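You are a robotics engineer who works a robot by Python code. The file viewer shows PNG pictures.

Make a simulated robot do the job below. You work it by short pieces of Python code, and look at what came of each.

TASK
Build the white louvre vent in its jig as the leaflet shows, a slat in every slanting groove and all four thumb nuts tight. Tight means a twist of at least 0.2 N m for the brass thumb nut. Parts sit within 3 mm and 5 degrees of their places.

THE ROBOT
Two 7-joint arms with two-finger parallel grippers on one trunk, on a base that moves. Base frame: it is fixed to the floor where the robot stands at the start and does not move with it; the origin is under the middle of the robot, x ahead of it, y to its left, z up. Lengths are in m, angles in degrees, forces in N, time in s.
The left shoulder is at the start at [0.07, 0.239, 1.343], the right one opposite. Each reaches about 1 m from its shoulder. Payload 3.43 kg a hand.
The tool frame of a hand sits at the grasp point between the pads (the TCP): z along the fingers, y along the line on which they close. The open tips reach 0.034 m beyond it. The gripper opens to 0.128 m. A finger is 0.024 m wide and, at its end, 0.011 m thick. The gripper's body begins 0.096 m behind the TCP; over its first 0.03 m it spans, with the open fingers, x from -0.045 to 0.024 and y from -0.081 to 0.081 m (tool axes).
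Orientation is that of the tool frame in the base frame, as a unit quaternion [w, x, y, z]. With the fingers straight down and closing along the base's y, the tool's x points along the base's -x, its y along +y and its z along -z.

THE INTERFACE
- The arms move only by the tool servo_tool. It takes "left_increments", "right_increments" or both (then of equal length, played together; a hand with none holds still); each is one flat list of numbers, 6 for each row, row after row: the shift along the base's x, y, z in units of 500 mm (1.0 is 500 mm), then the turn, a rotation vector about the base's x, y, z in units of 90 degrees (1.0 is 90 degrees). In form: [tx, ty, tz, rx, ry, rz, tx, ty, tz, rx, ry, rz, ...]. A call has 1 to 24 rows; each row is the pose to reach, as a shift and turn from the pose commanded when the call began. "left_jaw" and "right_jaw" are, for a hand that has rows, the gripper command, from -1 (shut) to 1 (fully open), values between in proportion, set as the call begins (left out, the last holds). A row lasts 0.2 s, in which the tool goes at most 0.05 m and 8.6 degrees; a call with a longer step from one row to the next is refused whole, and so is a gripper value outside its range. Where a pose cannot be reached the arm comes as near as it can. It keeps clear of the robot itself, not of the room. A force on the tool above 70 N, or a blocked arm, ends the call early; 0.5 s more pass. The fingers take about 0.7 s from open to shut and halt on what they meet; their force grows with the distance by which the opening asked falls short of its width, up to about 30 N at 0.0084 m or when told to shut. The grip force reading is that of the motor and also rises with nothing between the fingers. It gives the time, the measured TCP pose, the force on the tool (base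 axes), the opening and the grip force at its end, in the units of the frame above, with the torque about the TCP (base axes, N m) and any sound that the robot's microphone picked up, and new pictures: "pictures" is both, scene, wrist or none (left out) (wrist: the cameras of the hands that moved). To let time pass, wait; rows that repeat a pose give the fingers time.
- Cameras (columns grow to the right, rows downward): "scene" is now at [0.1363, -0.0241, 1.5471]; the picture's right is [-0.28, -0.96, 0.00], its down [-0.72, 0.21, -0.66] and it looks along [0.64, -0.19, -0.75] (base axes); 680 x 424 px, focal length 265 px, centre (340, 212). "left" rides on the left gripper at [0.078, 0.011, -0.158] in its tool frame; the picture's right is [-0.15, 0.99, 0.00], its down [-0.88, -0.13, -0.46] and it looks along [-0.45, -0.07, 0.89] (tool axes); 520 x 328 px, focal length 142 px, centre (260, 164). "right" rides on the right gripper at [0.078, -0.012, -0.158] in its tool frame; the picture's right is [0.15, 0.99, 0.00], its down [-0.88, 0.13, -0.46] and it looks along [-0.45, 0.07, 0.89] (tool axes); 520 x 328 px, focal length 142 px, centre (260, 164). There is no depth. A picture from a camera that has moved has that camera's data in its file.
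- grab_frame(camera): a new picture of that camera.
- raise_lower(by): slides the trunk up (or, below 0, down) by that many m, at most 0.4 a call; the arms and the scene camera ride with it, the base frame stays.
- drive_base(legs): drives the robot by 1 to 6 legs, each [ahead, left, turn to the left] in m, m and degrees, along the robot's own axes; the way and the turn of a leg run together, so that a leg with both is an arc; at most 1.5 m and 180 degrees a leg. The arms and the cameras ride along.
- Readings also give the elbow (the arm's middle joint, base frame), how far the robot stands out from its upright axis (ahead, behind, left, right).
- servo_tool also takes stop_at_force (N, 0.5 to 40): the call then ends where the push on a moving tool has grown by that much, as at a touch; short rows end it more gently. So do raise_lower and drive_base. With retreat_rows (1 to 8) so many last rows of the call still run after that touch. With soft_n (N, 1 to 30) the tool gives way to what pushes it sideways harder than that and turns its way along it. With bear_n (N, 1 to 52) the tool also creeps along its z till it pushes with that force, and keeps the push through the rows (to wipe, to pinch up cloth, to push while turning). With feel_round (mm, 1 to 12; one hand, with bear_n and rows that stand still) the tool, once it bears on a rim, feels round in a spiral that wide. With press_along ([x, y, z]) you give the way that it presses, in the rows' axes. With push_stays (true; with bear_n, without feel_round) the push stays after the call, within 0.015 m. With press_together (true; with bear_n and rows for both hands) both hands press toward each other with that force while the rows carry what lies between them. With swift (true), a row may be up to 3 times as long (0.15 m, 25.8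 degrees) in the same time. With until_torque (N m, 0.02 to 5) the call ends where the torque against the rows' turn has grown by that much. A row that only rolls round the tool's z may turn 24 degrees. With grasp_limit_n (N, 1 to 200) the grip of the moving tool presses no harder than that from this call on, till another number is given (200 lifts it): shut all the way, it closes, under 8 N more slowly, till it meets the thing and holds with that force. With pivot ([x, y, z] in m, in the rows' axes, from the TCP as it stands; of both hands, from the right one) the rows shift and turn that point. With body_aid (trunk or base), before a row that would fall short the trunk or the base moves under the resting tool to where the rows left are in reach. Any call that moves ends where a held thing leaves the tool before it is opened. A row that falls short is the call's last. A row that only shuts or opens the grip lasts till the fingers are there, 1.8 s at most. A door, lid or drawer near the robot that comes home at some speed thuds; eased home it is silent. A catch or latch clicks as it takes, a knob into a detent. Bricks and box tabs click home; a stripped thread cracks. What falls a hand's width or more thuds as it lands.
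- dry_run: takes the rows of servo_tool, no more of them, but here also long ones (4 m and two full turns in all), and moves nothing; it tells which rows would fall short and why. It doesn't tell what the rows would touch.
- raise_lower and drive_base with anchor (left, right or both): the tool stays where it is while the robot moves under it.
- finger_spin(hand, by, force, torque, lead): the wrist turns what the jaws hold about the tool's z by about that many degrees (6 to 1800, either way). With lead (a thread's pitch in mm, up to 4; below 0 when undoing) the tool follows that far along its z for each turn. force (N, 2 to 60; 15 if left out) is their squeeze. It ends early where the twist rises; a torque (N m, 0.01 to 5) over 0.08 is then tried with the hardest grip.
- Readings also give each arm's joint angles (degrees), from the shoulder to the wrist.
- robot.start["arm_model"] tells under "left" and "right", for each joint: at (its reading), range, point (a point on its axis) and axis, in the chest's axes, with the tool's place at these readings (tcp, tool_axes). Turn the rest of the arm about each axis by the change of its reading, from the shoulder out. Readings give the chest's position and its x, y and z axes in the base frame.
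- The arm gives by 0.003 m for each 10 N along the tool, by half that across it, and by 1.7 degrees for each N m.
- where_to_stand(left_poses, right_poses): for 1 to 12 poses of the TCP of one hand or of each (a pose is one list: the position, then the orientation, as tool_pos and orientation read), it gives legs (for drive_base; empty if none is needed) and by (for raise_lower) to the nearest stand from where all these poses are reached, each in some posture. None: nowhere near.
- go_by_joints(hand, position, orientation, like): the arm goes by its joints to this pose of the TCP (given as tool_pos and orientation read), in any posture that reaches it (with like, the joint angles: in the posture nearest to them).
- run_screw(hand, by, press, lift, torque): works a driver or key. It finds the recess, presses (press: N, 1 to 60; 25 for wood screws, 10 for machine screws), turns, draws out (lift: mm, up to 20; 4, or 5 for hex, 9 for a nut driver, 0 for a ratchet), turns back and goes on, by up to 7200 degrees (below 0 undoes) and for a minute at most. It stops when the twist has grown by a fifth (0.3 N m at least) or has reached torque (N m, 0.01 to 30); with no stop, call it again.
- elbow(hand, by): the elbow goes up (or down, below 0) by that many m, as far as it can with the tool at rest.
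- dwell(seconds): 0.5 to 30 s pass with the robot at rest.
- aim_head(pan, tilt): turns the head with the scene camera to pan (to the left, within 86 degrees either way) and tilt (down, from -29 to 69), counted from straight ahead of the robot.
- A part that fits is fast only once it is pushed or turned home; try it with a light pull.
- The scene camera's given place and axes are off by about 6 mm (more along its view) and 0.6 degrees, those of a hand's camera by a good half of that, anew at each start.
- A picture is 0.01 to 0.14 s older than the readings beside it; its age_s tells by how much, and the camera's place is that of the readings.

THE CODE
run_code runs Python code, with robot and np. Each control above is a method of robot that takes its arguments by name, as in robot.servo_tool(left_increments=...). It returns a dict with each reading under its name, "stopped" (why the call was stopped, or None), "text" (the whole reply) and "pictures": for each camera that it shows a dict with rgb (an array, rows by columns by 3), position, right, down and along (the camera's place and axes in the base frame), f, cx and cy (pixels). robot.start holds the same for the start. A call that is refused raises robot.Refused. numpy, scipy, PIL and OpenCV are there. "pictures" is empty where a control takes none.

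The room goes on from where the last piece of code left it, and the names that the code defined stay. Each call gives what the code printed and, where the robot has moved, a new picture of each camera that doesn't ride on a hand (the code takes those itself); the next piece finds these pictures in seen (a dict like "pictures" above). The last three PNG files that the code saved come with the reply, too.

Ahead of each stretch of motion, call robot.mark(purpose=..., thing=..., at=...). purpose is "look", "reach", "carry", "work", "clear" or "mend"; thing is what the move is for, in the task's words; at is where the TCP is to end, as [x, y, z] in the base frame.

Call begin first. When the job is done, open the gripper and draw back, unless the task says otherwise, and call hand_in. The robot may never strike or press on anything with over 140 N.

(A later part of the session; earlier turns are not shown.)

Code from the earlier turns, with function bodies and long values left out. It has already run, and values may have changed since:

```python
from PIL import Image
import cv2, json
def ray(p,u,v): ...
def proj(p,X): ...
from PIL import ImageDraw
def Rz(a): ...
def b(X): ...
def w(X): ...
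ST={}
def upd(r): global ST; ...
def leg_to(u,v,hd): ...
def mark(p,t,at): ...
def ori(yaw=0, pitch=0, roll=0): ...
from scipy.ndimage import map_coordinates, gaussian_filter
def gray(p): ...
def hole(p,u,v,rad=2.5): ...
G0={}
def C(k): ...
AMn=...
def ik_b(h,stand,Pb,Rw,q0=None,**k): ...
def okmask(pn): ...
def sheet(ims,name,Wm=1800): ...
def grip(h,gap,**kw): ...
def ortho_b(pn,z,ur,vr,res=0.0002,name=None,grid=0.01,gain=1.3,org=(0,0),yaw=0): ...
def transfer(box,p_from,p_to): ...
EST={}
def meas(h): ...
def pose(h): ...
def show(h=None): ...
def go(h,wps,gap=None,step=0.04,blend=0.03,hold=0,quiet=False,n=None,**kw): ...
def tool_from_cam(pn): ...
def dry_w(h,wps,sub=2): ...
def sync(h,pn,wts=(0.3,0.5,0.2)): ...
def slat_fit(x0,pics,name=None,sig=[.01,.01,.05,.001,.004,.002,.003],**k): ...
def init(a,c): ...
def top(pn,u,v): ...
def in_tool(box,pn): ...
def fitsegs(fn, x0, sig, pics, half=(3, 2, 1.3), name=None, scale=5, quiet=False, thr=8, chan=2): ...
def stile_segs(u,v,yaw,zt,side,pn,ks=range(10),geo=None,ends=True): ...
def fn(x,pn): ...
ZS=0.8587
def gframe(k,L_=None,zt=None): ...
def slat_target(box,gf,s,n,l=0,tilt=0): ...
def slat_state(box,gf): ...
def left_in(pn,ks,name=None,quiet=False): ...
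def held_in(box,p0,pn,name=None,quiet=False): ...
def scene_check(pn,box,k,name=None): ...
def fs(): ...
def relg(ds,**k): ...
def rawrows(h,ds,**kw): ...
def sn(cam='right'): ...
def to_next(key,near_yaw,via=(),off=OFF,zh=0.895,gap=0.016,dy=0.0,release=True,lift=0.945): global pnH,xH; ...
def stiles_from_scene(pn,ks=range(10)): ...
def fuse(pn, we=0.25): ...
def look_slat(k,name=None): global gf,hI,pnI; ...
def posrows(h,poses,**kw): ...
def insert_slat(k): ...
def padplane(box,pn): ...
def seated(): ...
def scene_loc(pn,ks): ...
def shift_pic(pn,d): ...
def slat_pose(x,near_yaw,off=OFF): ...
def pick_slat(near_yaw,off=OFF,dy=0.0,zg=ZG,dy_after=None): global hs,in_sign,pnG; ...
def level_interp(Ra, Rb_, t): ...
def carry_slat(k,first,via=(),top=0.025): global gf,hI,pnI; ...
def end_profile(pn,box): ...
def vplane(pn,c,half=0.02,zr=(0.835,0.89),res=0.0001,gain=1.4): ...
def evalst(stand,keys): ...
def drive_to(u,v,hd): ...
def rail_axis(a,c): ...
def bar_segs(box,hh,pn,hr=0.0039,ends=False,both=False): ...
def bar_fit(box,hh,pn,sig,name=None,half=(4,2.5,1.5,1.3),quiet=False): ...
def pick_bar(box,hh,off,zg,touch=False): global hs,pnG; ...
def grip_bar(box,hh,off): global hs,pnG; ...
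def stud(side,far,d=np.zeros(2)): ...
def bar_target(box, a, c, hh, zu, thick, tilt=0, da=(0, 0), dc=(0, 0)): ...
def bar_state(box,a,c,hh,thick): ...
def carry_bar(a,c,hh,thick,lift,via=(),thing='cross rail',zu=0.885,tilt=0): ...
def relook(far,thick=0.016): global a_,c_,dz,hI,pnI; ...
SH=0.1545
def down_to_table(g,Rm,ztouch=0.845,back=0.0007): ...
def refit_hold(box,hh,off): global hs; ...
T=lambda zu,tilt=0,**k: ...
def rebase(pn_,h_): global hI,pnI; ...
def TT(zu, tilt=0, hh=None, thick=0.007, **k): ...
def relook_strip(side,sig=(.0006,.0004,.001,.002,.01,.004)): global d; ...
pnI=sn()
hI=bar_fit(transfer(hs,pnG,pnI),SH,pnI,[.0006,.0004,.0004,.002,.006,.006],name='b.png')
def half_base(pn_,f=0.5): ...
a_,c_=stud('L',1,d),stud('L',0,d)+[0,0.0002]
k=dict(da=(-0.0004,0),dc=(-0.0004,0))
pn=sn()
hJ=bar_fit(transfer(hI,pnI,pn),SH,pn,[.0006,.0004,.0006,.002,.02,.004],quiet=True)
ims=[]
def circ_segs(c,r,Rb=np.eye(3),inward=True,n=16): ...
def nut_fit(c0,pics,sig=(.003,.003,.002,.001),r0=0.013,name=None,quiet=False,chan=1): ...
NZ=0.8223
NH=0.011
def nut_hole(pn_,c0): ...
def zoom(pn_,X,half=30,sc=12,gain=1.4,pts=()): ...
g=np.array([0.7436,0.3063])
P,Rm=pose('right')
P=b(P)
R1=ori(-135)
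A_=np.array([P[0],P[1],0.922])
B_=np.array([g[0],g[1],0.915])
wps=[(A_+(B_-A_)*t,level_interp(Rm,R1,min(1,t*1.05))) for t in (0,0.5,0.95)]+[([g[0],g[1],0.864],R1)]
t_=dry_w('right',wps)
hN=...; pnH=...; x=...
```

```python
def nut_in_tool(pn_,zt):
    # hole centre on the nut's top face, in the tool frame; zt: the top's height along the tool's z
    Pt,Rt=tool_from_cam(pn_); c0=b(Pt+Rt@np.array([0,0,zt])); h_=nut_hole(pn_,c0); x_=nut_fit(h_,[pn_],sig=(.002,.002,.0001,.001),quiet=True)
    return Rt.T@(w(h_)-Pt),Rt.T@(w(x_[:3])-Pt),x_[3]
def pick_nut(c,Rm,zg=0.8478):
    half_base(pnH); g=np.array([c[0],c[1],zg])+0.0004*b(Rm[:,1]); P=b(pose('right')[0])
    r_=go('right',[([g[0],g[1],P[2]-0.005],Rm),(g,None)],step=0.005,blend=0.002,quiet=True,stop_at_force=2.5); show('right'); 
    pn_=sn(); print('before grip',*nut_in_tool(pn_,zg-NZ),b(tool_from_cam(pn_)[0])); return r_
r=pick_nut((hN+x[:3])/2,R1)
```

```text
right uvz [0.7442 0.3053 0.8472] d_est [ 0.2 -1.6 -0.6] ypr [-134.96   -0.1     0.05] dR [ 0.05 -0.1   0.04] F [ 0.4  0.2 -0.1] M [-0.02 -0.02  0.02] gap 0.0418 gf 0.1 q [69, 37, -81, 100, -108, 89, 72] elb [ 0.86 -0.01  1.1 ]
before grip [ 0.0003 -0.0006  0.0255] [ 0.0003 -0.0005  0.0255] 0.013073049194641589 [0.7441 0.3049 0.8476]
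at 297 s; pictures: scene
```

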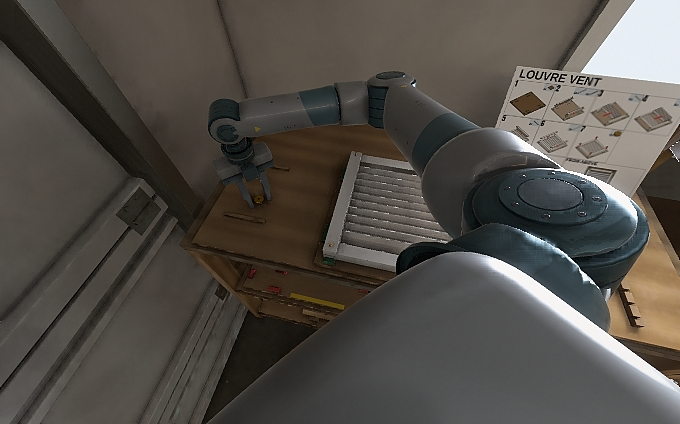

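```python
grip('right',0); show('right'); pnG=sn(); ZT=0.0252; nt=nut_in_tool(pnG,ZT); print(nt)
if 0.022<ST['right_finger_gap']<0.028:
    EST['right']=fuse(pnG,we=0.3); P,Rm=pose('right'); P=b(P); s_=stud('L',1)+[0.0005,0.0003]; R2=ori(-100)
    A_=np.array([P[0],P[1],0.90]); B_=np.array([s_[0],s_[1],0.952]); M_=A_+(B_-A_)*0.45; M_[2]=0.952
    wps=[(A_,Rm),(M_,level_interp(Rm,R2,0.55)),(B_,R2)]
    t_=dry_w('right',wps); print(t_)
    if 'every row' in t_:
        mark('carry','thumb nut',[s_[0],s_[1],0.912]); go('right',wps,step=0.04,blend=0.03)
        pnI=sn(); print(nut_in_tool(pnI,ZT)); sheet([zoom(pnI,[*s_,0.868],half=36,sc=14,gain=1.2,pts=[[*s_,0.878],[*s_,0.8657]])],'a.png')
```

```text
right uvz [0.7442 0.3055 0.8469] d_est [ 0.2 -1.4 -0.9] ypr [-134.96   -0.1     0.05] dR [ 0.05 -0.1   0.04] F [ 0.5 -0.   0.2] M [-0.03 -0.01  0.  ] gap 0.0259 gf 30.3 q [69, 37, -81, 99, -108, 89, 72] elb [ 0.86 -0.01  1.1 ]
(array([ 0.0001, -0.0002,  0.0252]), array([ 0.0003, -0.0002,  0.0252]), np.float64(0.013219192612685553))
every row is in reach
right uvz [0.9345 0.0653 0.9513] d_est [-0.1  0.3 -0.7] ypr [-100.17   -0.01    0.16] dR [ 0.16 -0.   -0.17] F [-0.   0.2 -1.1] M [-0.01  0.02  0.  ] gap 0.0259 gf 30.3 q [73, 74, -76, 109, -95, 89, 10] elb [ 0.9  -0.27  1.2 ]
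(array([-0.0003, -0.0002,  0.0252]), array([0.0001, 0.0007, 0.0252]), np.float64(0.013590182619733875))
at 300 s; pictures: scene, a.png
```

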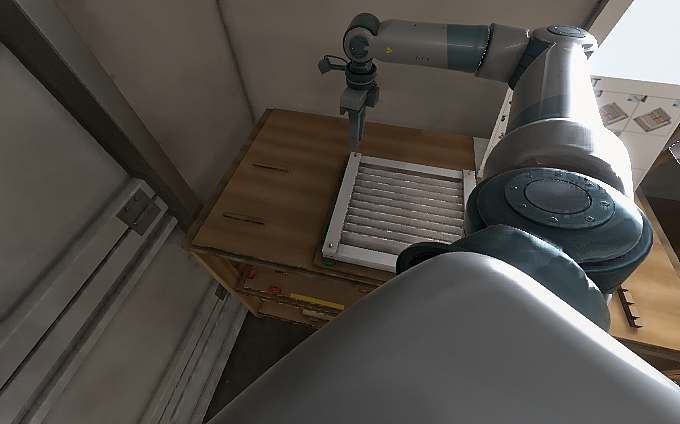

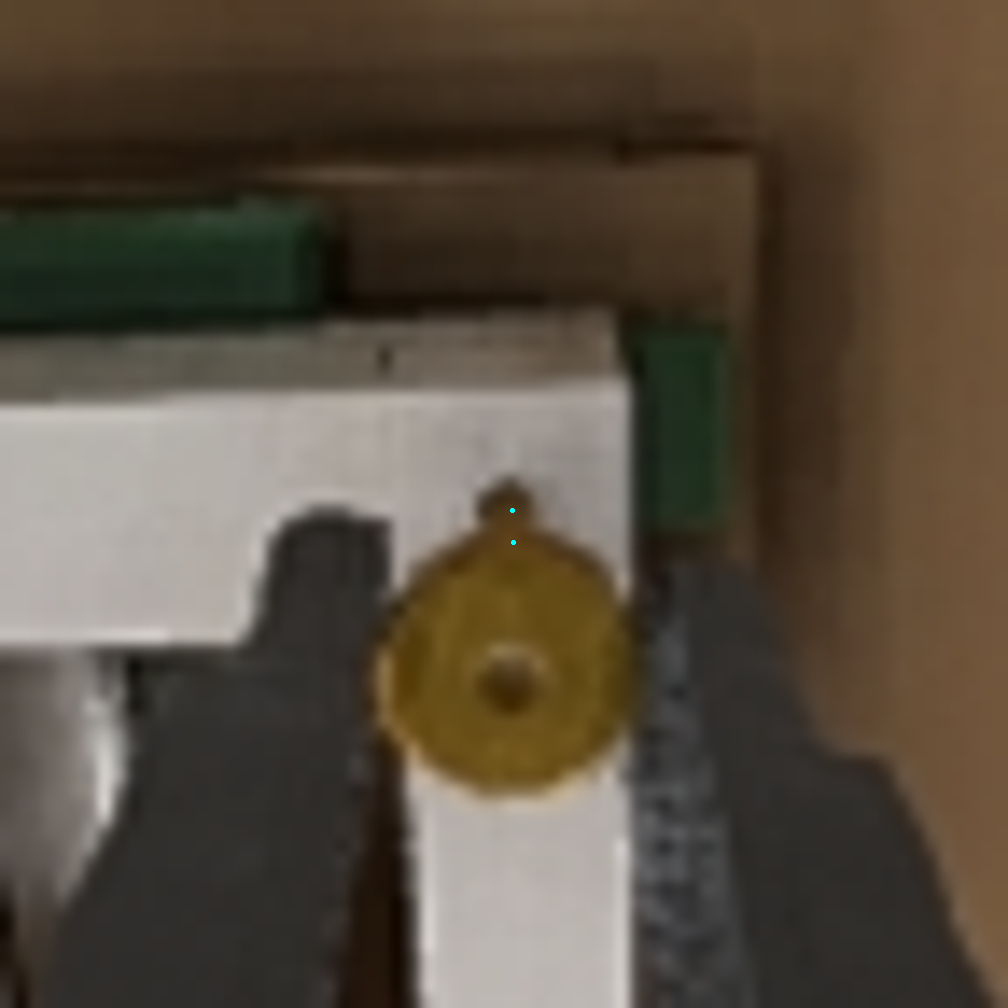

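```python
ZP=ZS+0.007
def corner_segs(u,v,z,yaw,far,hw=0.016,he=0.015,L=0.09):
    sg=1 if far else -1
    S=[((-L,hw),(-0.04,hw),(0,-1)),((-0.04,hw),(he-0.002,hw),(0,-1)),((-L,-hw),(-0.04,-hw),(0,1)),((-0.04,-hw),(-0.017,-hw),(0,1)),((he,-hw+0.002),(he,hw-0.002),(-1,0))]
    S=np.array(S,float); S[...,0]*=sg; S=np.concatenate([S,np.zeros((len(S),3,1))],2)@Rz(yaw).T
    return S[:,0]+[u,v,z],S[:,1]+[u,v,z],S[:,2]
def nutmask(pn_):
    Pt,Rt=tool_from_cam(pn_); q=C(pn_); an=np.linspace(0,2*np.pi,24)
    pts=np.array([[0.0135*np.cos(t),0.0135*np.sin(t),z] for t in an for z in (ZT,ZT+NH)]); m=np.zeros(q['rgb'].shape[:2],np.uint8)
    cv2.fillConvexPoly(m,cv2.convexHull(np.round(proj(q,Pt+pts@Rt.T)-0.5).astype(np.int32)),1); return cv2.dilate(m,np.ones((3,3),np.uint8))
if 'okmask0' not in globals(): okmask0=okmask
NUTPICS=set()
def okmask(pn_):
    m=okmask0(pn_)
    if pn_ in NUTPICS: m=m*(1-nutmask(pn_))
    return m
def corner_fit(pn_,s0,far,side,name=None):
    NUTPICS.add(pn_)
    def fn(x,p_):
        A,Bb,N=corner_segs(x[0],x[1],x[2],x[3],far)
        if side=='R':
            k_=np.array([1,-1,1]); A,Bb,N=corner_segs(0,0,0,0,far); M=Rz(x[3]).T; A,Bb,N=(A*k_)@M+x[:3],(Bb*k_)@M+x[:3],(N*k_)@M
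        return A,Bb,N
    x_=fitsegs(fn,[*s0,ZP,0.003],[.002,.002,.0006,.003],[pn_],half=(2,1.5,1.3),name=name,scale=10,chan=2); NUTPICS.discard(pn_); return x_
xc=corner_fit(pnI,s_,1,'L',name='b.png'); print(xc[:2]-s_)
ortho_b(pnI,ZP,(s_[0]-0.022,s_[0]+0.022),(s_[1]-0.022,s_[1]+0.022),res=0.00005,name='a.png',grid=0.002)
print(s_, b(tool_from_cam(pnI)[0]))
```

```text
[0.9344 0.0648 0.8657 0.0029] sd [0.33 0.24 0.58 2.5 ] {'Rx114': (73, 0.2)}
[-0.0002 -0.0002]
[0.9346 0.065 ] [0.934  0.0661 0.9513]
at 300 s; pictures: b.png, a.png
```

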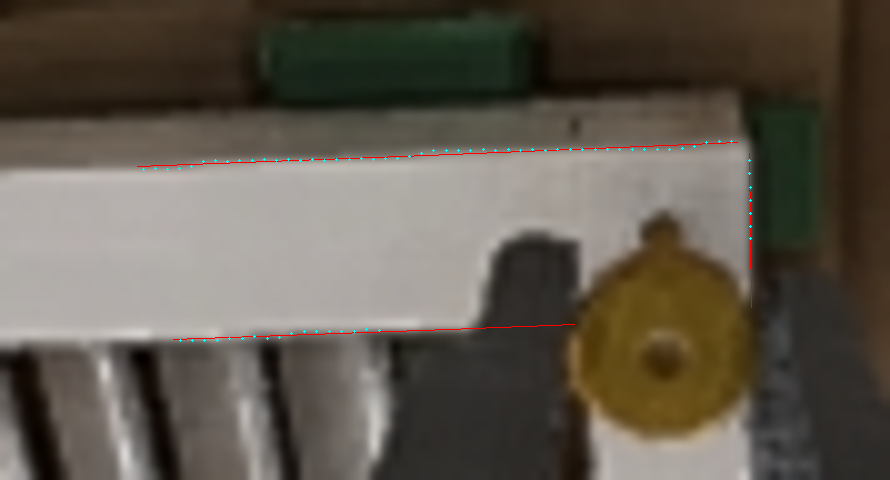

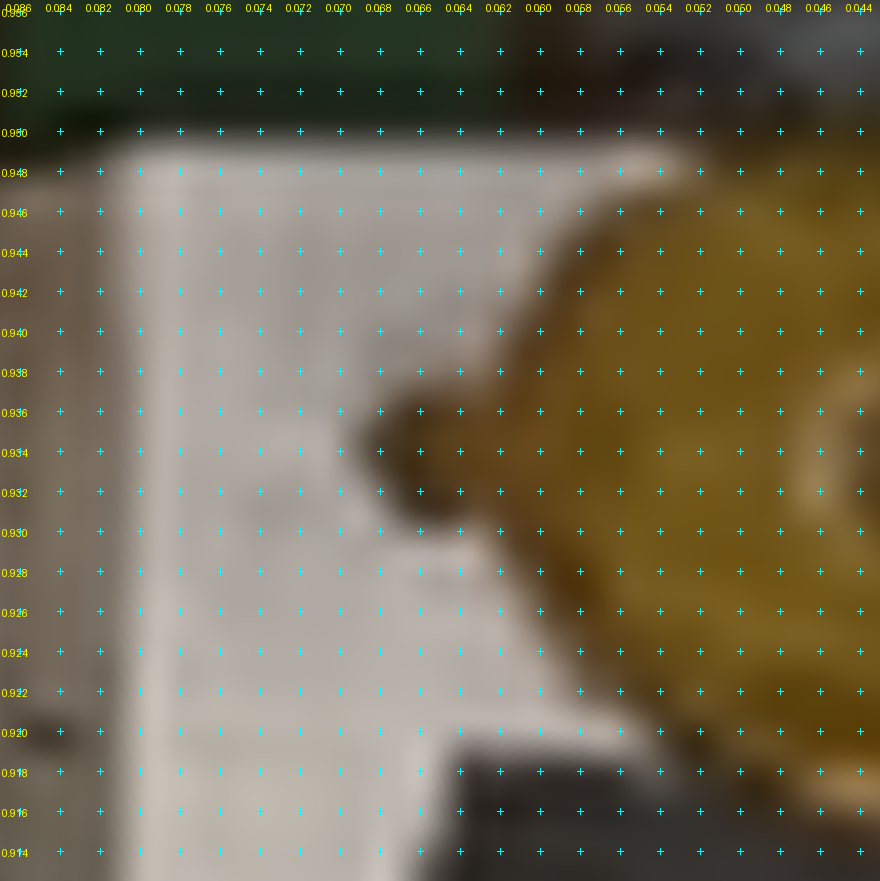

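```python
st=np.array([0.934,0.0647]); off_c=st-xc[:2]; NT=np.array([0.0001,-0.0003,ZT+NH])
def nut_pose(st,zb,Rm): return (np.array([*st,zb])-b(Rm@NT),Rm)
def nut_state(pn_,st):
    Pt,Rt=tool_from_cam(pn_); nb=b(Pt+Rt@NT); print('nut bottom - stud (mm)',np.round((nb[:2]-st)*1000,1),'z',round(nb[2],4),'z by reading',round(ST['right_tool_pos'][2]-NT[2],4),'F',np.round(b(ST['right_contact_force']),1),'M',np.round(b(ST['right_moment']),2))
half_base(pnI); 
go('right',[nut_pose(st,0.8815,R2)],step=0.018)
pn=sn(); xc=corner_fit(pn,st,1,'L',name='b.png'); st=xc[:2]+off_c; nut_state(pn,st)
```

```text
right uvz [0.9341 0.062  0.9183] d_est [-0.2 -2.5  0.6] ypr [-100.17   -0.17    0.16] dR [ 0.16 -0.17 -0.17] F [ 0.7  1.3 -0.1] M [-0.01 -0.    0.02] gap 0.0259 gf 30.1 q [70, 74, -77, 108, -98, 85, 10] elb [ 0.89 -0.27  1.19]
[0.9367 0.066  0.8656 0.003 ] sd [0.38 0.25 0.56 2.59] {'Rx115': (70, 0.18)}
nut bottom - stud (mm) [-1.2 -1.3] z 0.8817 z by reading 0.8821 F [ 0.7  1.3 -0.1] M [-0.01 -0.    0.02]
at 302 s; pictures: scene, b.png
```

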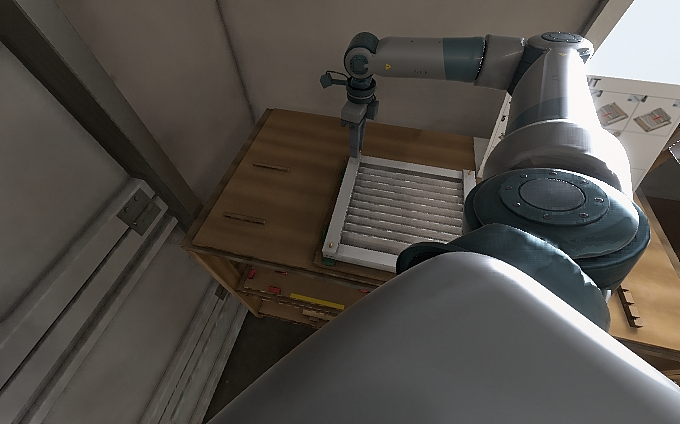

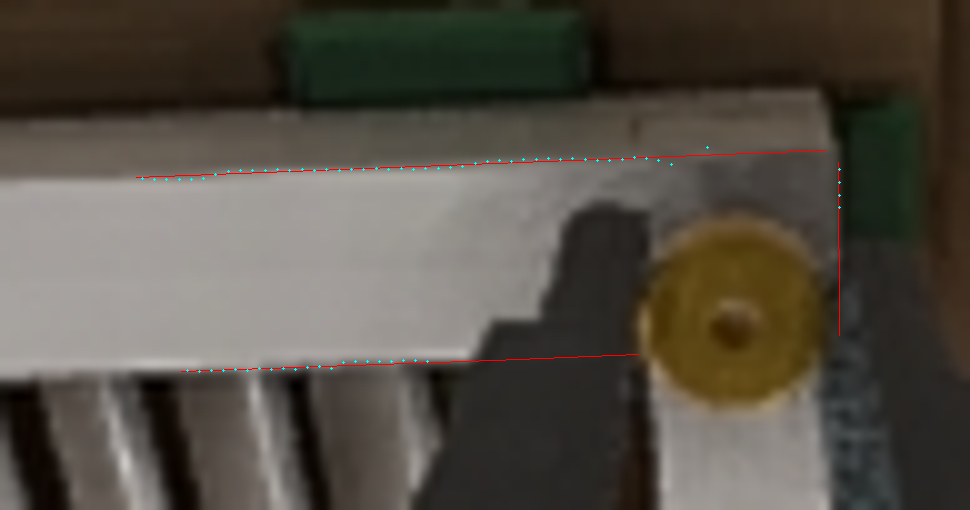

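```python
half_base(pn); pnI=pn; st=st+[-0.0002,0]
r=posrows('right',[nut_pose(st,z,R2) for z in (0.8805,0.8795,0.878,0.8765,0.875,0.8735,0.872,0.8705,0.869)],stop_at_force=3)
pn=sn(); xc=corner_fit(pn,st,1,'L',name='b.png'); nut_state(pn,xc[:2]+off_c)
```

```text
right uvz [0.9351 0.0638 0.9156] d_est [-1.3 -2.  10.4] ypr [-99.76   0.08  -0.08] dR [-0.08  0.08  0.24] F [-1.4 -0.2  1.4] M [0.04 0.04 0.02] gap 0.0259 gf 30.6 q [70, 74, -77, 108, -98, 85, 9] elb [ 0.89 -0.27  1.18]
["stopped in row 5 (right hand): the force on the tool changed by as much as was asked; the commanded pose now lies on the row's line, as far along as the tool got"]
[0.9345 0.0662 0.8656 0.0025] sd [0.44 0.27 0.56 2.7 ] {'Rx116': (65, 0.2)}
nut bottom - stud (mm) [ 0.4 -0.2] z 0.8793 z by reading 0.8794 F [-1.4 -0.2  1.4] M [0.04 0.04 0.02]
at 303 s; pictures: scene, b.png
```

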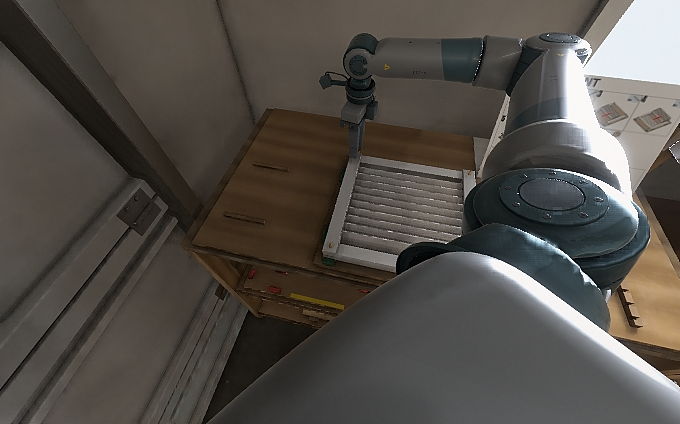

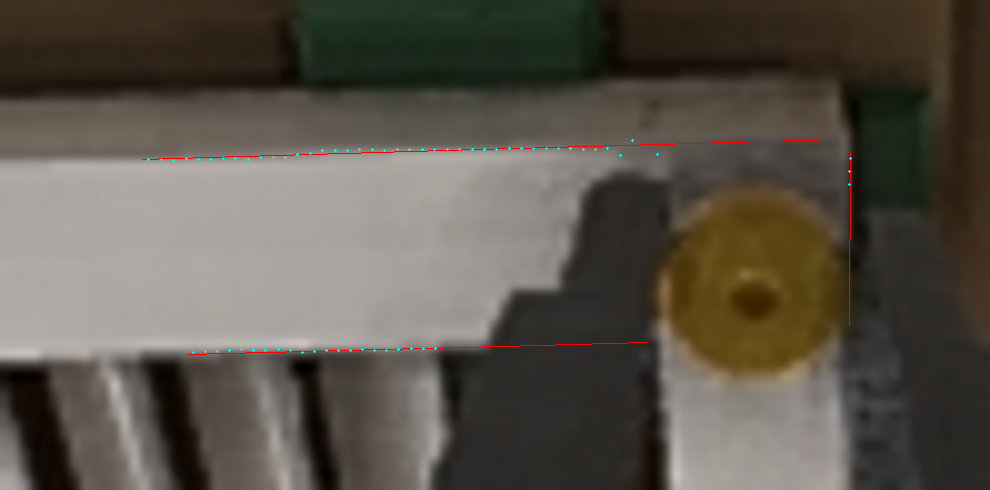

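```python
print(ST.get("right joints allow a turn about the tool's z of"))
def roll(deg,shift=(0,0,0),per=15,pre=1,post=1,**kw):
    P0,R0_=meas('right'); ax=R0_[:,2]; n=int(np.ceil(abs(deg)/per)); sh=list(w(np.array(shift,float))/0.5); rows=[]
    for t in [0]*pre+list(np.arange(1,n+1)/n)+[1]*post: rows+=sh+list(ax*deg*t/90)
    r_=upd(robot.servo_tool(right_increments=[float(v) for v in rows],**kw)); EST['right']=meas('right'); show('right')
    print([x for x in r_['text'].split('\n') if not x.startswith(('left_','right_','clock','trunk','robot x','stands','chest','head'))]); return r_
mark('work','thumb nut',[0.9345,0.0645,0.902])
z0=ST['right_tool_pos'][2]
r=roll(150,shift=(-0.0004,0,0),pre=2,bear_n=5,until_torque=0.15)
pn=sn(); nut_state(pn,st); sheet([zoom(pn,[*st,0.88],half=40,sc=12,gain=1.2)],'a.png'); print(r['text'])
```

```text
[160.0, -180.0]
right uvz [0.9348 0.064  0.9088] d_est [0. 0. 0.] ypr [109.9   -0.06   0.1 ] dR [0. 0. 0.] F [ 0.4 -0.5  4.5] M [-0.04 -0.01  0.04] gap 0.0258 gf 30.3 q [62, 73, -69, 108, -99, 87, 159] elb [ 0.89 -0.27  1.17]
["right joints allow a turn about the tool's z of: [10.0, -330.0]"]
nut bottom - stud (mm) [-1.5  0.3] z 0.8712 z by reading 0.8726 F [ 0.4 -0.5  4.5] M [-0.04 -0.01  0.04]
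clock: 306.1
left_tool_pos: [0.2114, 0.3924, 1.0123]
left_orientation: [-0.003, -0.664, 0.747, -0.001]
left_contact_force: [0.0, 0.9, -1.0]
left_moment: [0.0, -0.02, 0.0]
left_finger_gap: 0.0504
left_grasp_force: 0.1
left_joint angles: [139.5, -11.9, 144.4, 144.2, 80.4, 30.8, 112.8]
left_elbow: [0.349, 0.2808, 1.5345]
right_tool_pos: [0.936, -0.0422, 0.9088]
right_orientation: [-0.001, 0.785, -0.62, 0.0]
right_contact_force: [0.3, -0.5, 4.5]
right_moment: [-0.04, -0.01, 0.04]
right_finger_gap: 0.0258
right_grasp_force: 30.3
right_joint angles: [62.1, 72.9, -68.8, 107.7, -99.4, 86.9, 158.7]
right_elbow: [0.8552, -0.3693, 1.1669]
right joints allow a turn about the tool's z of: [10.0, -330.0]
trunk travel left (down, up): [-0.711, 0.229]
robot x, y, heading: [0.2365, -0.1076, 48.6]
stands out: [0.58, 0.299, 0.415, 0.719]
chest position: [0.2384, -0.1069, 1.2306]
chest axes: [[0.6613, 0.7501, -0.0028], [-0.7501, 0.6613, 0.0014], [0.0028, 0.0012, 1.0]]
head pan, tilt: [-42.0, 55.0]
at 306 s; pictures: scene, a.png
```

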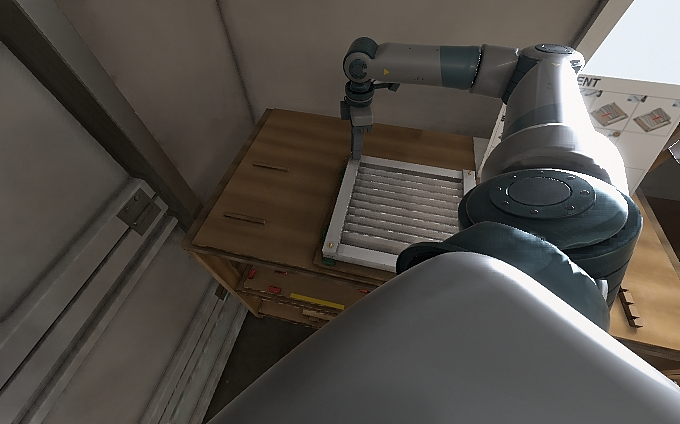

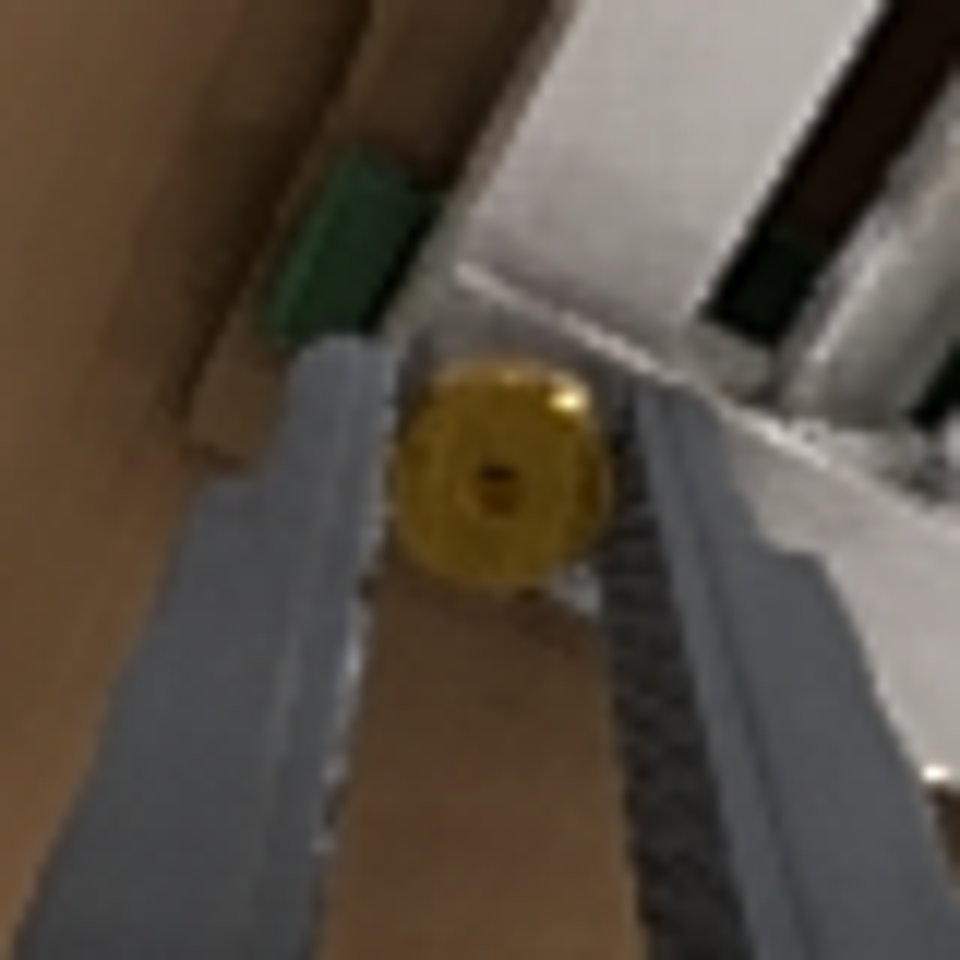

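```python
print(nut_in_tool(pn,ZT))
def spin(by=1800,torque=0.35,lead=1.0,force=15):
    r_=upd(robot.finger_spin(hand='right',by=by,force=force,torque=torque,lead=lead)); EST['right']=meas('right'); show('right')
    print([x for x in r_['text'].split('\n') if not x.startswith(('left_','right_','trunk','robot x','stands','chest','head'))], r_['stopped']); return r_
r=spin()
pn=sn(); sheet([zoom(pn,[*st,0.877],half=40,sc=12,gain=1.2,pts=[[*st,0.8767]])],'a.png'); print(b(tool_from_cam(pn)[0]))
```

```text
(array([ 0.0017, -0.0003,  0.0252]), array([ 0.0027, -0.0003,  0.0252]), np.float64(0.014233845468753874))
right uvz [0.934  0.0635 0.9056] d_est [0. 0. 0.] ypr [120.17   0.1    0.82] dR [0. 0. 0.] F [-1.1  0.4 -0.3] M [-0.01 -0.02 -0.02] gap 0.0412 gf 0.1 q [37, 67, -35, 108, -106, 98, 145] elb [ 0.88 -0.27  1.09]
['clock: 370.2', 'fingers rolled: 1070.0', 'strokes: 7'] None
[0.9339 0.0651 0.9061]
at 370 s; pictures: scene, a.png
```

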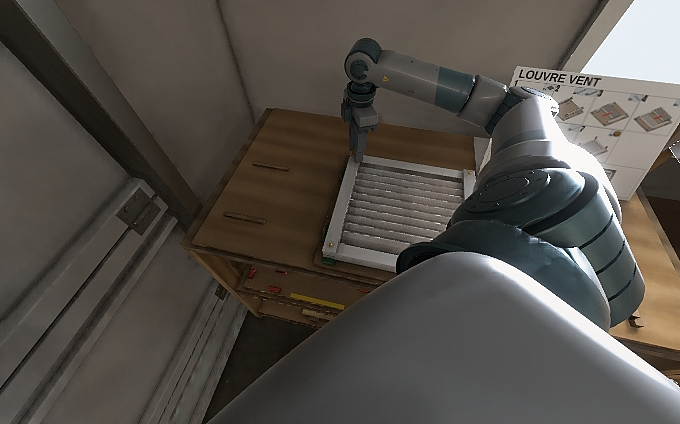

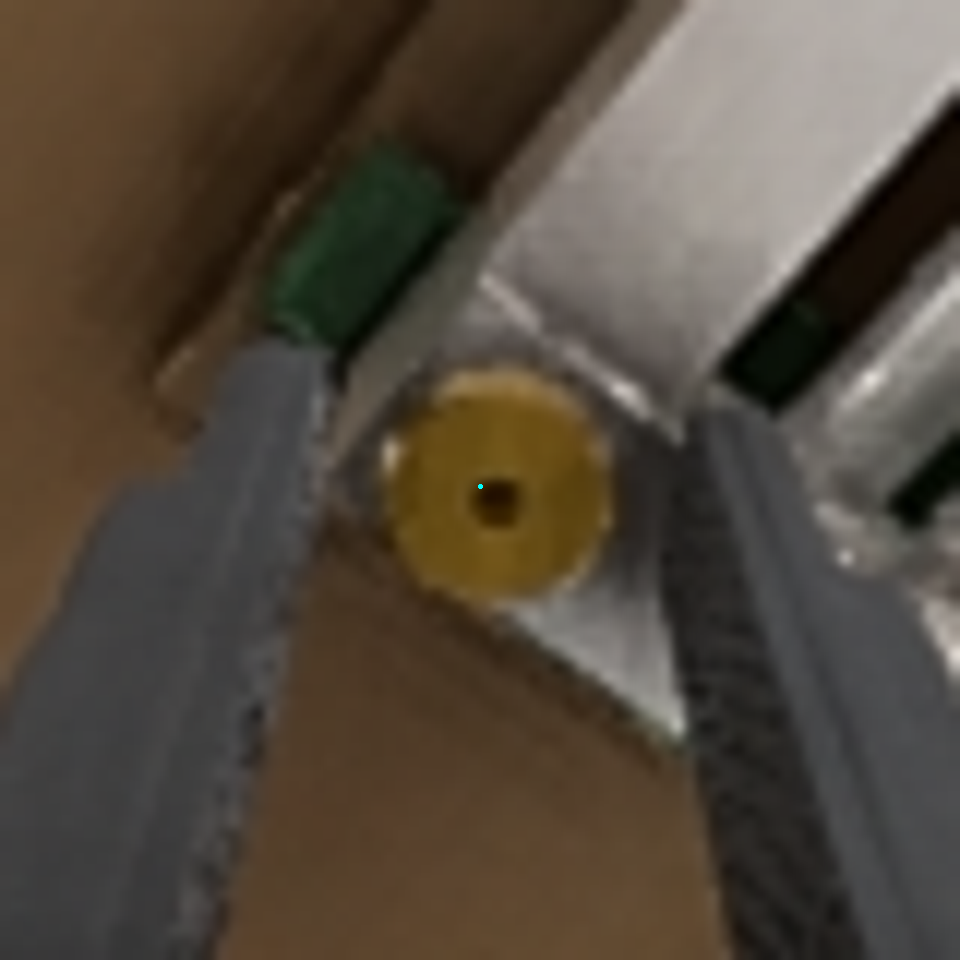

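```python
print(r['text'])
pS=sn('scene')
xc=corner_fit(pn,st,1,'L',name='b.png')
x=nut_fit([*st,0.881],[pn],sig=(.003,.003,.0001,.001),name='c.png',chan=0); print(nut_hole(pn,[*st,0.881]))
sheet([zoom(pS,[*st,0.877],half=22,sc=20,gain=1.6,pts=[[*st,0.8657],[*st,0.8767]]),zoom(pn,[*st,0.877],half=22,sc=20,gain=1.8)],'a.png')
```

```text
clock: 370.2
left_tool_pos: [0.2117, 0.3924, 1.0122]
left_orientation: [-0.003, -0.664, 0.747, -0.001]
left_contact_force: [-0.3, -0.4, -0.3]
left_mean force: [0.04, 0.14, 0.13]
left_moment: [-0.03, 0.0, 0.02]
left_finger_gap: 0.0504
left_grasp_force: 0.1
left_joint angles: [139.7, -12.0, 144.3, 144.2, 80.0, 31.0, 113.2]
left_elbow: [0.3484, 0.2792, 1.5336]
right_tool_pos: [0.9352, -0.0426, 0.9056]
right_orientation: [-0.006, 0.837, -0.547, -0.004]
right_contact_force: [-1.0, 0.5, -0.3]
right_mean force: [-0.31, -0.14, -0.17]
right_moment: [-0.01, -0.02, -0.02]
right_finger_gap: 0.0412
right_grasp_force: 0.1
right_joint angles: [37.2, 66.9, -35.4, 108.1, -106.2, 98.5, 145.4]
right_elbow: [0.8393, -0.3651, 1.0949]
trunk travel left (down, up): [-0.711, 0.229]
robot x, y, heading: [0.2365, -0.1076, 48.6]
stands out: [0.581, 0.299, 0.415, 0.712]
chest position: [0.2386, -0.1061, 1.2294]
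chest axes: [[0.6613, 0.7501, -0.0031], [-0.7501, 0.6613, 0.0016], [0.0032, 0.0013, 1.0]]
head pan, tilt: [-42.0, 55.0]
fingers rolled: 1070.0
strokes: 7
[0.9345 0.0659 0.8658 0.0031] sd [0.67 0.36 0.59 2.9 ] {'Rx118': (18, 0.15)}
[0.9355 0.0634 0.881  0.0139] sd [0.25 0.25 0.1  0.18] {'Rx118': (43, 0.34)}
[0.9346 0.0647 0.881 ]
at 370 s; pictures: b.png, c.png, a.png
```

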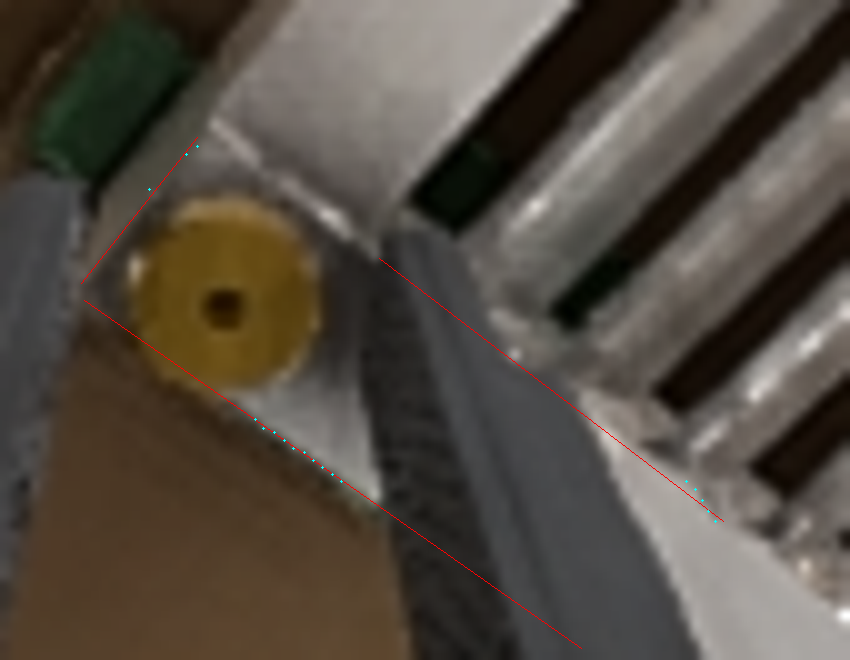

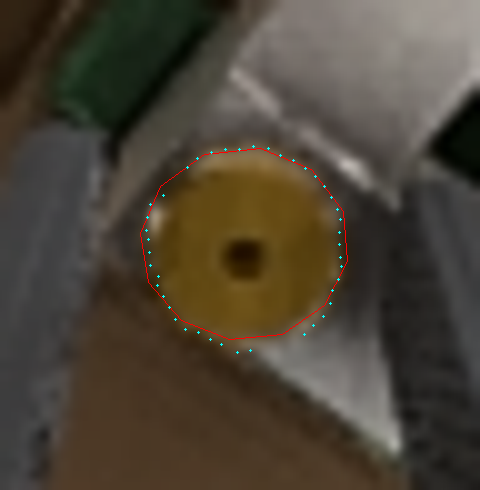

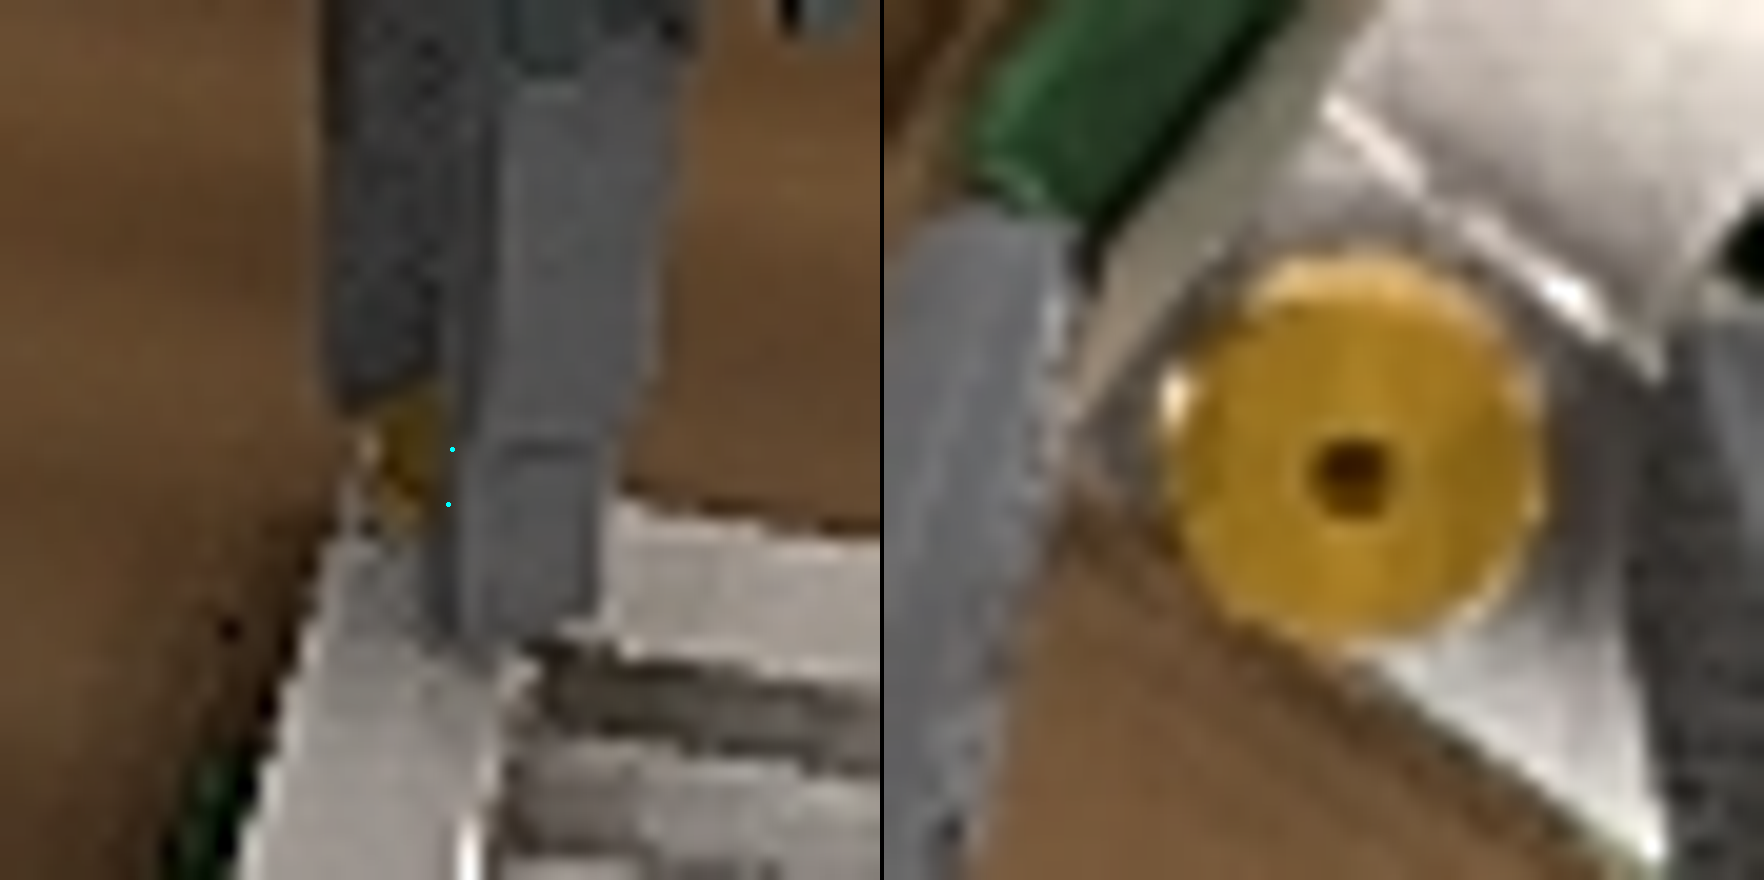

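```python
r=spin()
pn=sn(); sheet([zoom(pn,[*st,0.877],half=40,sc=12,gain=1.2,pts=[[*st,0.8767]])],'a.png'); print(b(tool_from_cam(pn)[0]))
```

```text
right uvz [0.9355 0.0629 0.903 ] d_est [0. 0. 0.] ypr [-159.49    0.41    0.25] dR [0. 0. 0.] F [ 0.9  0.7 -0.1] M [0.01 0.   0.02] gap 0.0409 gf 0.1 q [40, 68, -39, 108, -105, 97, 66] elb [ 0.88 -0.27  1.11]
['clock: 413.0', 'fingers rolled: 448.0', 'strokes: 5', 'stopped: it turns too hard, or the strokes slip, at about 0.31 N m'] it turns too hard, or the strokes slip, at about 0.31 N m
[0.935  0.0625 0.9053]
at 413 s; pictures: scene, a.png
```

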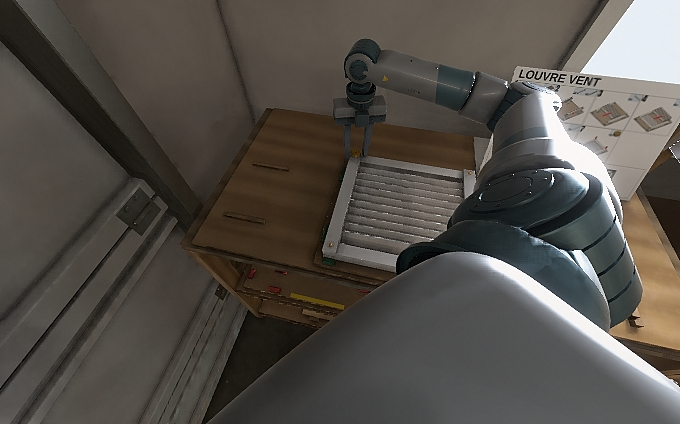

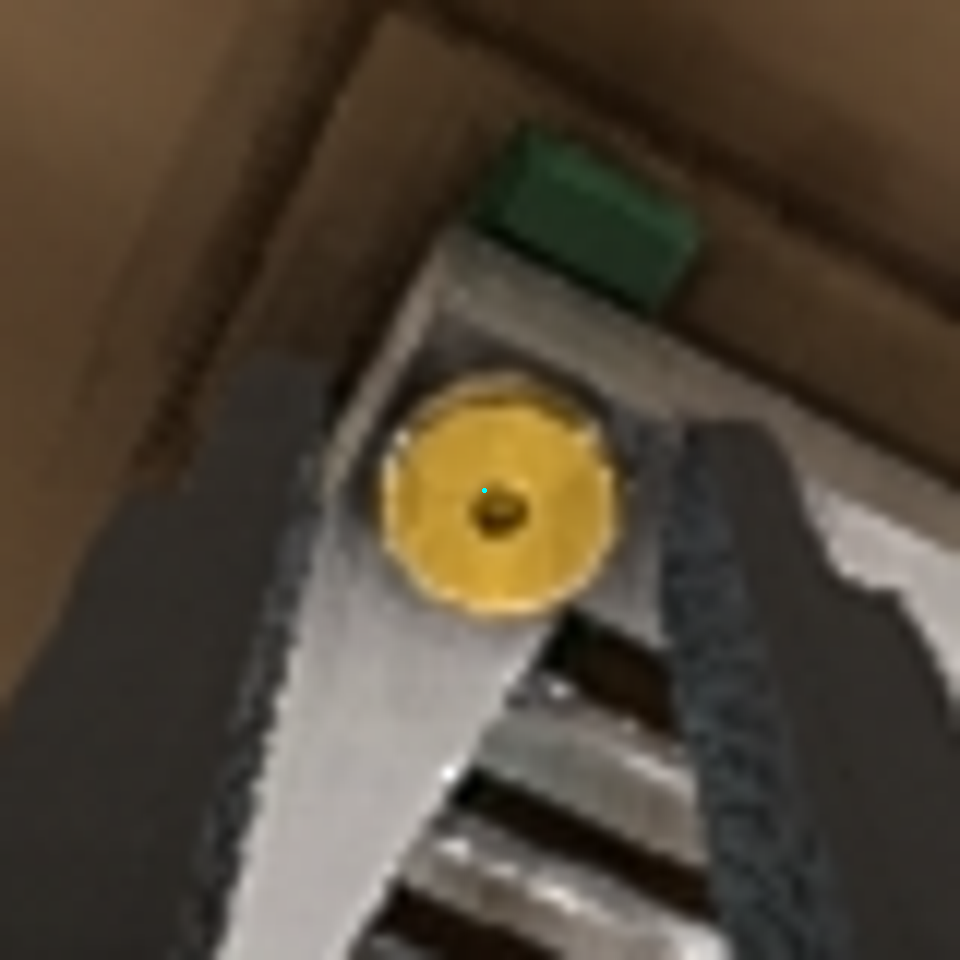

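```python
pS=sn('scene'); pnFL=pn
sheet([zoom(pS,[*st,0.877],half=22,sc=20,gain=1.6,pts=[[*st,0.8657],[*st,0.8767]]),zoom(pS,[*stud('L',0),0.877],half=22,sc=20,gain=1.6,pts=[[*stud('L',0),0.8657],[*stud('L',0),0.8767]])],'a.png')
for stand in [(0.16,-0.12,12,1.23),(0.17,-0.10,12,1.23)]:
    print(stand)
    for nm,P in [('n1',[0.7315,-0.471,0.847]),('n2',[0.826,-0.486,0.847]),('n3',[0.73,-0.588,0.847]),('NL',[0.625,0.064,0.905]),('NR',[0.626,-0.265,0.905]),('NRh',[0.626,-0.265,0.95]),('FR',[0.935,-0.264,0.905])]:
        q,e,mg,el=ik_b('right',stand,P,ori(-90)); print('  ',nm,np.round(q),'FAIL' if e>0.002 else '',round(mg),np.round(el,2))
```

```text
(0.16, -0.12, 12, 1.23)
   n1 [  70.   73.  -90.  110. -102.   75.  -39.]  34 [ 0.5  -0.7   1.18]
   n2 [ 75.  65. -93.  90. -96.  74. -51.]  41 [ 0.55 -0.66  1.18]
   n3 [ 64.  82. -84. 102. -98.  72. -57.]  42 [ 0.44 -0.73  1.19]
   NL [  89.    5. -103.  101.  -93.   77.   18.]  28 [ 0.69 -0.26  1.22]
   NR [  87.   53. -104.  134. -103.   80.    4.]  10 [ 0.62 -0.6   1.21]
   NRh [  94.   53. -104.  135.  -96.   81.    4.]  9 [ 0.62 -0.6   1.24]
   FR [  87.   35. -100.   69.  -88.   78.  -44.]  37 [ 0.68 -0.48  1.21]
(0.17, -0.1, 12, 1.23)
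   n1 [  68.   76.  -88.  111. -102.   74.  -41.]  33 [ 0.49 -0.69  1.18]
   n2 [ 74.  67. -92.  91. -97.  74. -53.]  41 [ 0.55 -0.66  1.18]
   n3 [ 62.  84. -82. 101. -97.  71. -60.]  43 [ 0.44 -0.72  1.2 ]
   NL [  90.    7. -104.  105.  -94.   77.   21.]  30 [ 0.71 -0.25  1.22]
   NR [  86.   56. -103.  136. -104.   80.    3.]  8 [ 0.61 -0.6   1.2 ]
   NRh [  93.   57. -104.  138.  -96.   81.    3.]  6 [ 0.61 -0.6   1.24]
   FR [  87.   38. -100.   72.  -88.   78.  -44.]  37 [ 0.68 -0.48  1.21]
at 413 s; pictures: a.png
```

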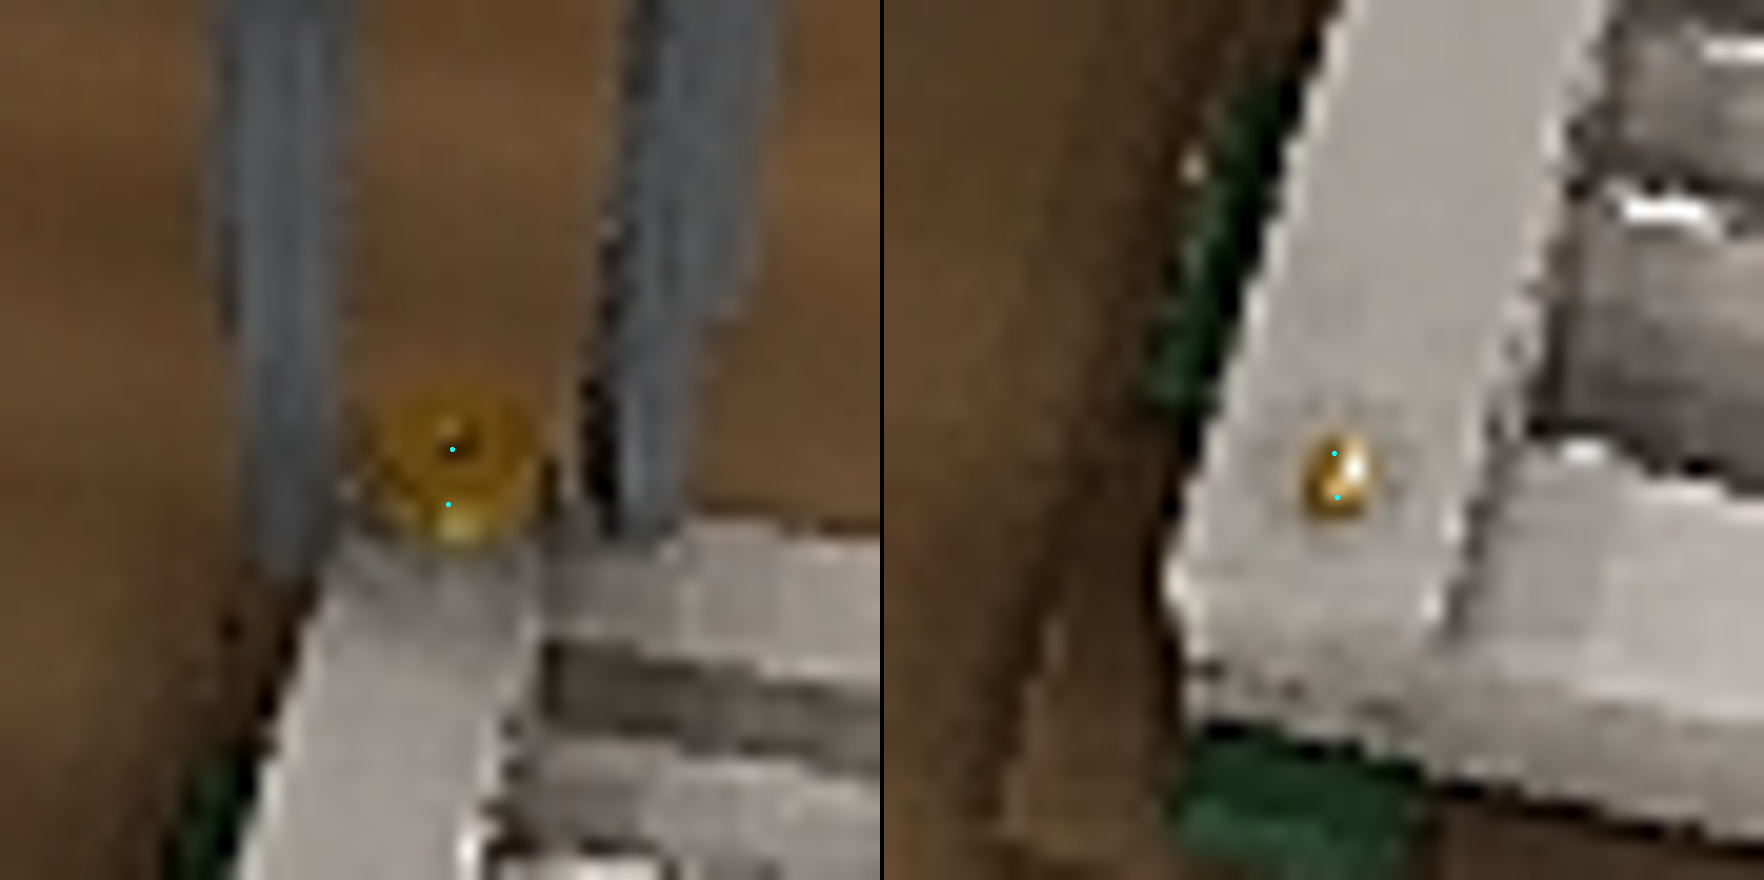

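```python
mark('clear','thumb nut',[0.93,0.06,0.955]); P,Rm=pose('right'); P=b(P)
go('right',[([P[0],P[1],0.925],None),([P[0]-0.005,P[1]-0.005,0.955],ori(-150))],step=0.03,blend=0.015)
pnA=sn(); print(nut_hole(pnA,[*st,0.8767]),corner_fit(pnA,st,1,'L'))
print(leg_to(0.16,-0.12,12))
mark('reach','thumb nut',[0.8255,-0.485,0.848]); drive_to(0.16,-0.12,12)
```

```text
right uvz [0.93   0.0576 0.9562] d_est [-0.5 -0.3  1.2] ypr [-149.85    0.18    0.54] dR [0.54 0.18 0.15] F [-0.   0.3  0. ] M [0. 0. 0.] gap 0.0409 gf 0.0 q [44, 70, -38, 111, -101, 102, 58] elb [ 0.88 -0.28  1.13]
[0.9364 0.0681 0.8657 0.0027] sd [0.67 0.25 0.6  2.98] {'Rx122': (21, 0.22)}
[0.9343 0.0638 0.8767] [0.9364 0.0681 0.8657 0.0027]
[-0.09694087636119447, 0.015305789445725674, -43.1]
None [ 0.1567 -0.1243 12.6   ]
left uvz [0.4356 0.2968 1.0127] d_est [0. 0. 0.] ypr [47.25  0.31 -0.16] dR [0. 0. 0.] F [-0.8 -0.3 -0.1] M [ 0.02 -0.01  0.01] gap 0.0504 gf 0.1 q [140, -12, 144, 144, 80, 31, 113] elb [0.47 0.12 1.54]
right uvz [ 0.756  -0.4815  0.9568] d_est [0. 0. 0.] ypr [167.61  -0.25   0.33] dR [0. 0. 0.] F [-0.4 -0.1 -0.1] M [-0.02 -0.    0.  ] gap 0.0409 gf 0.0 q [44, 70, -38, 111, -101, 102, 58] elb [ 0.5  -0.69  1.13]
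at 417 s; pictures: scene
```

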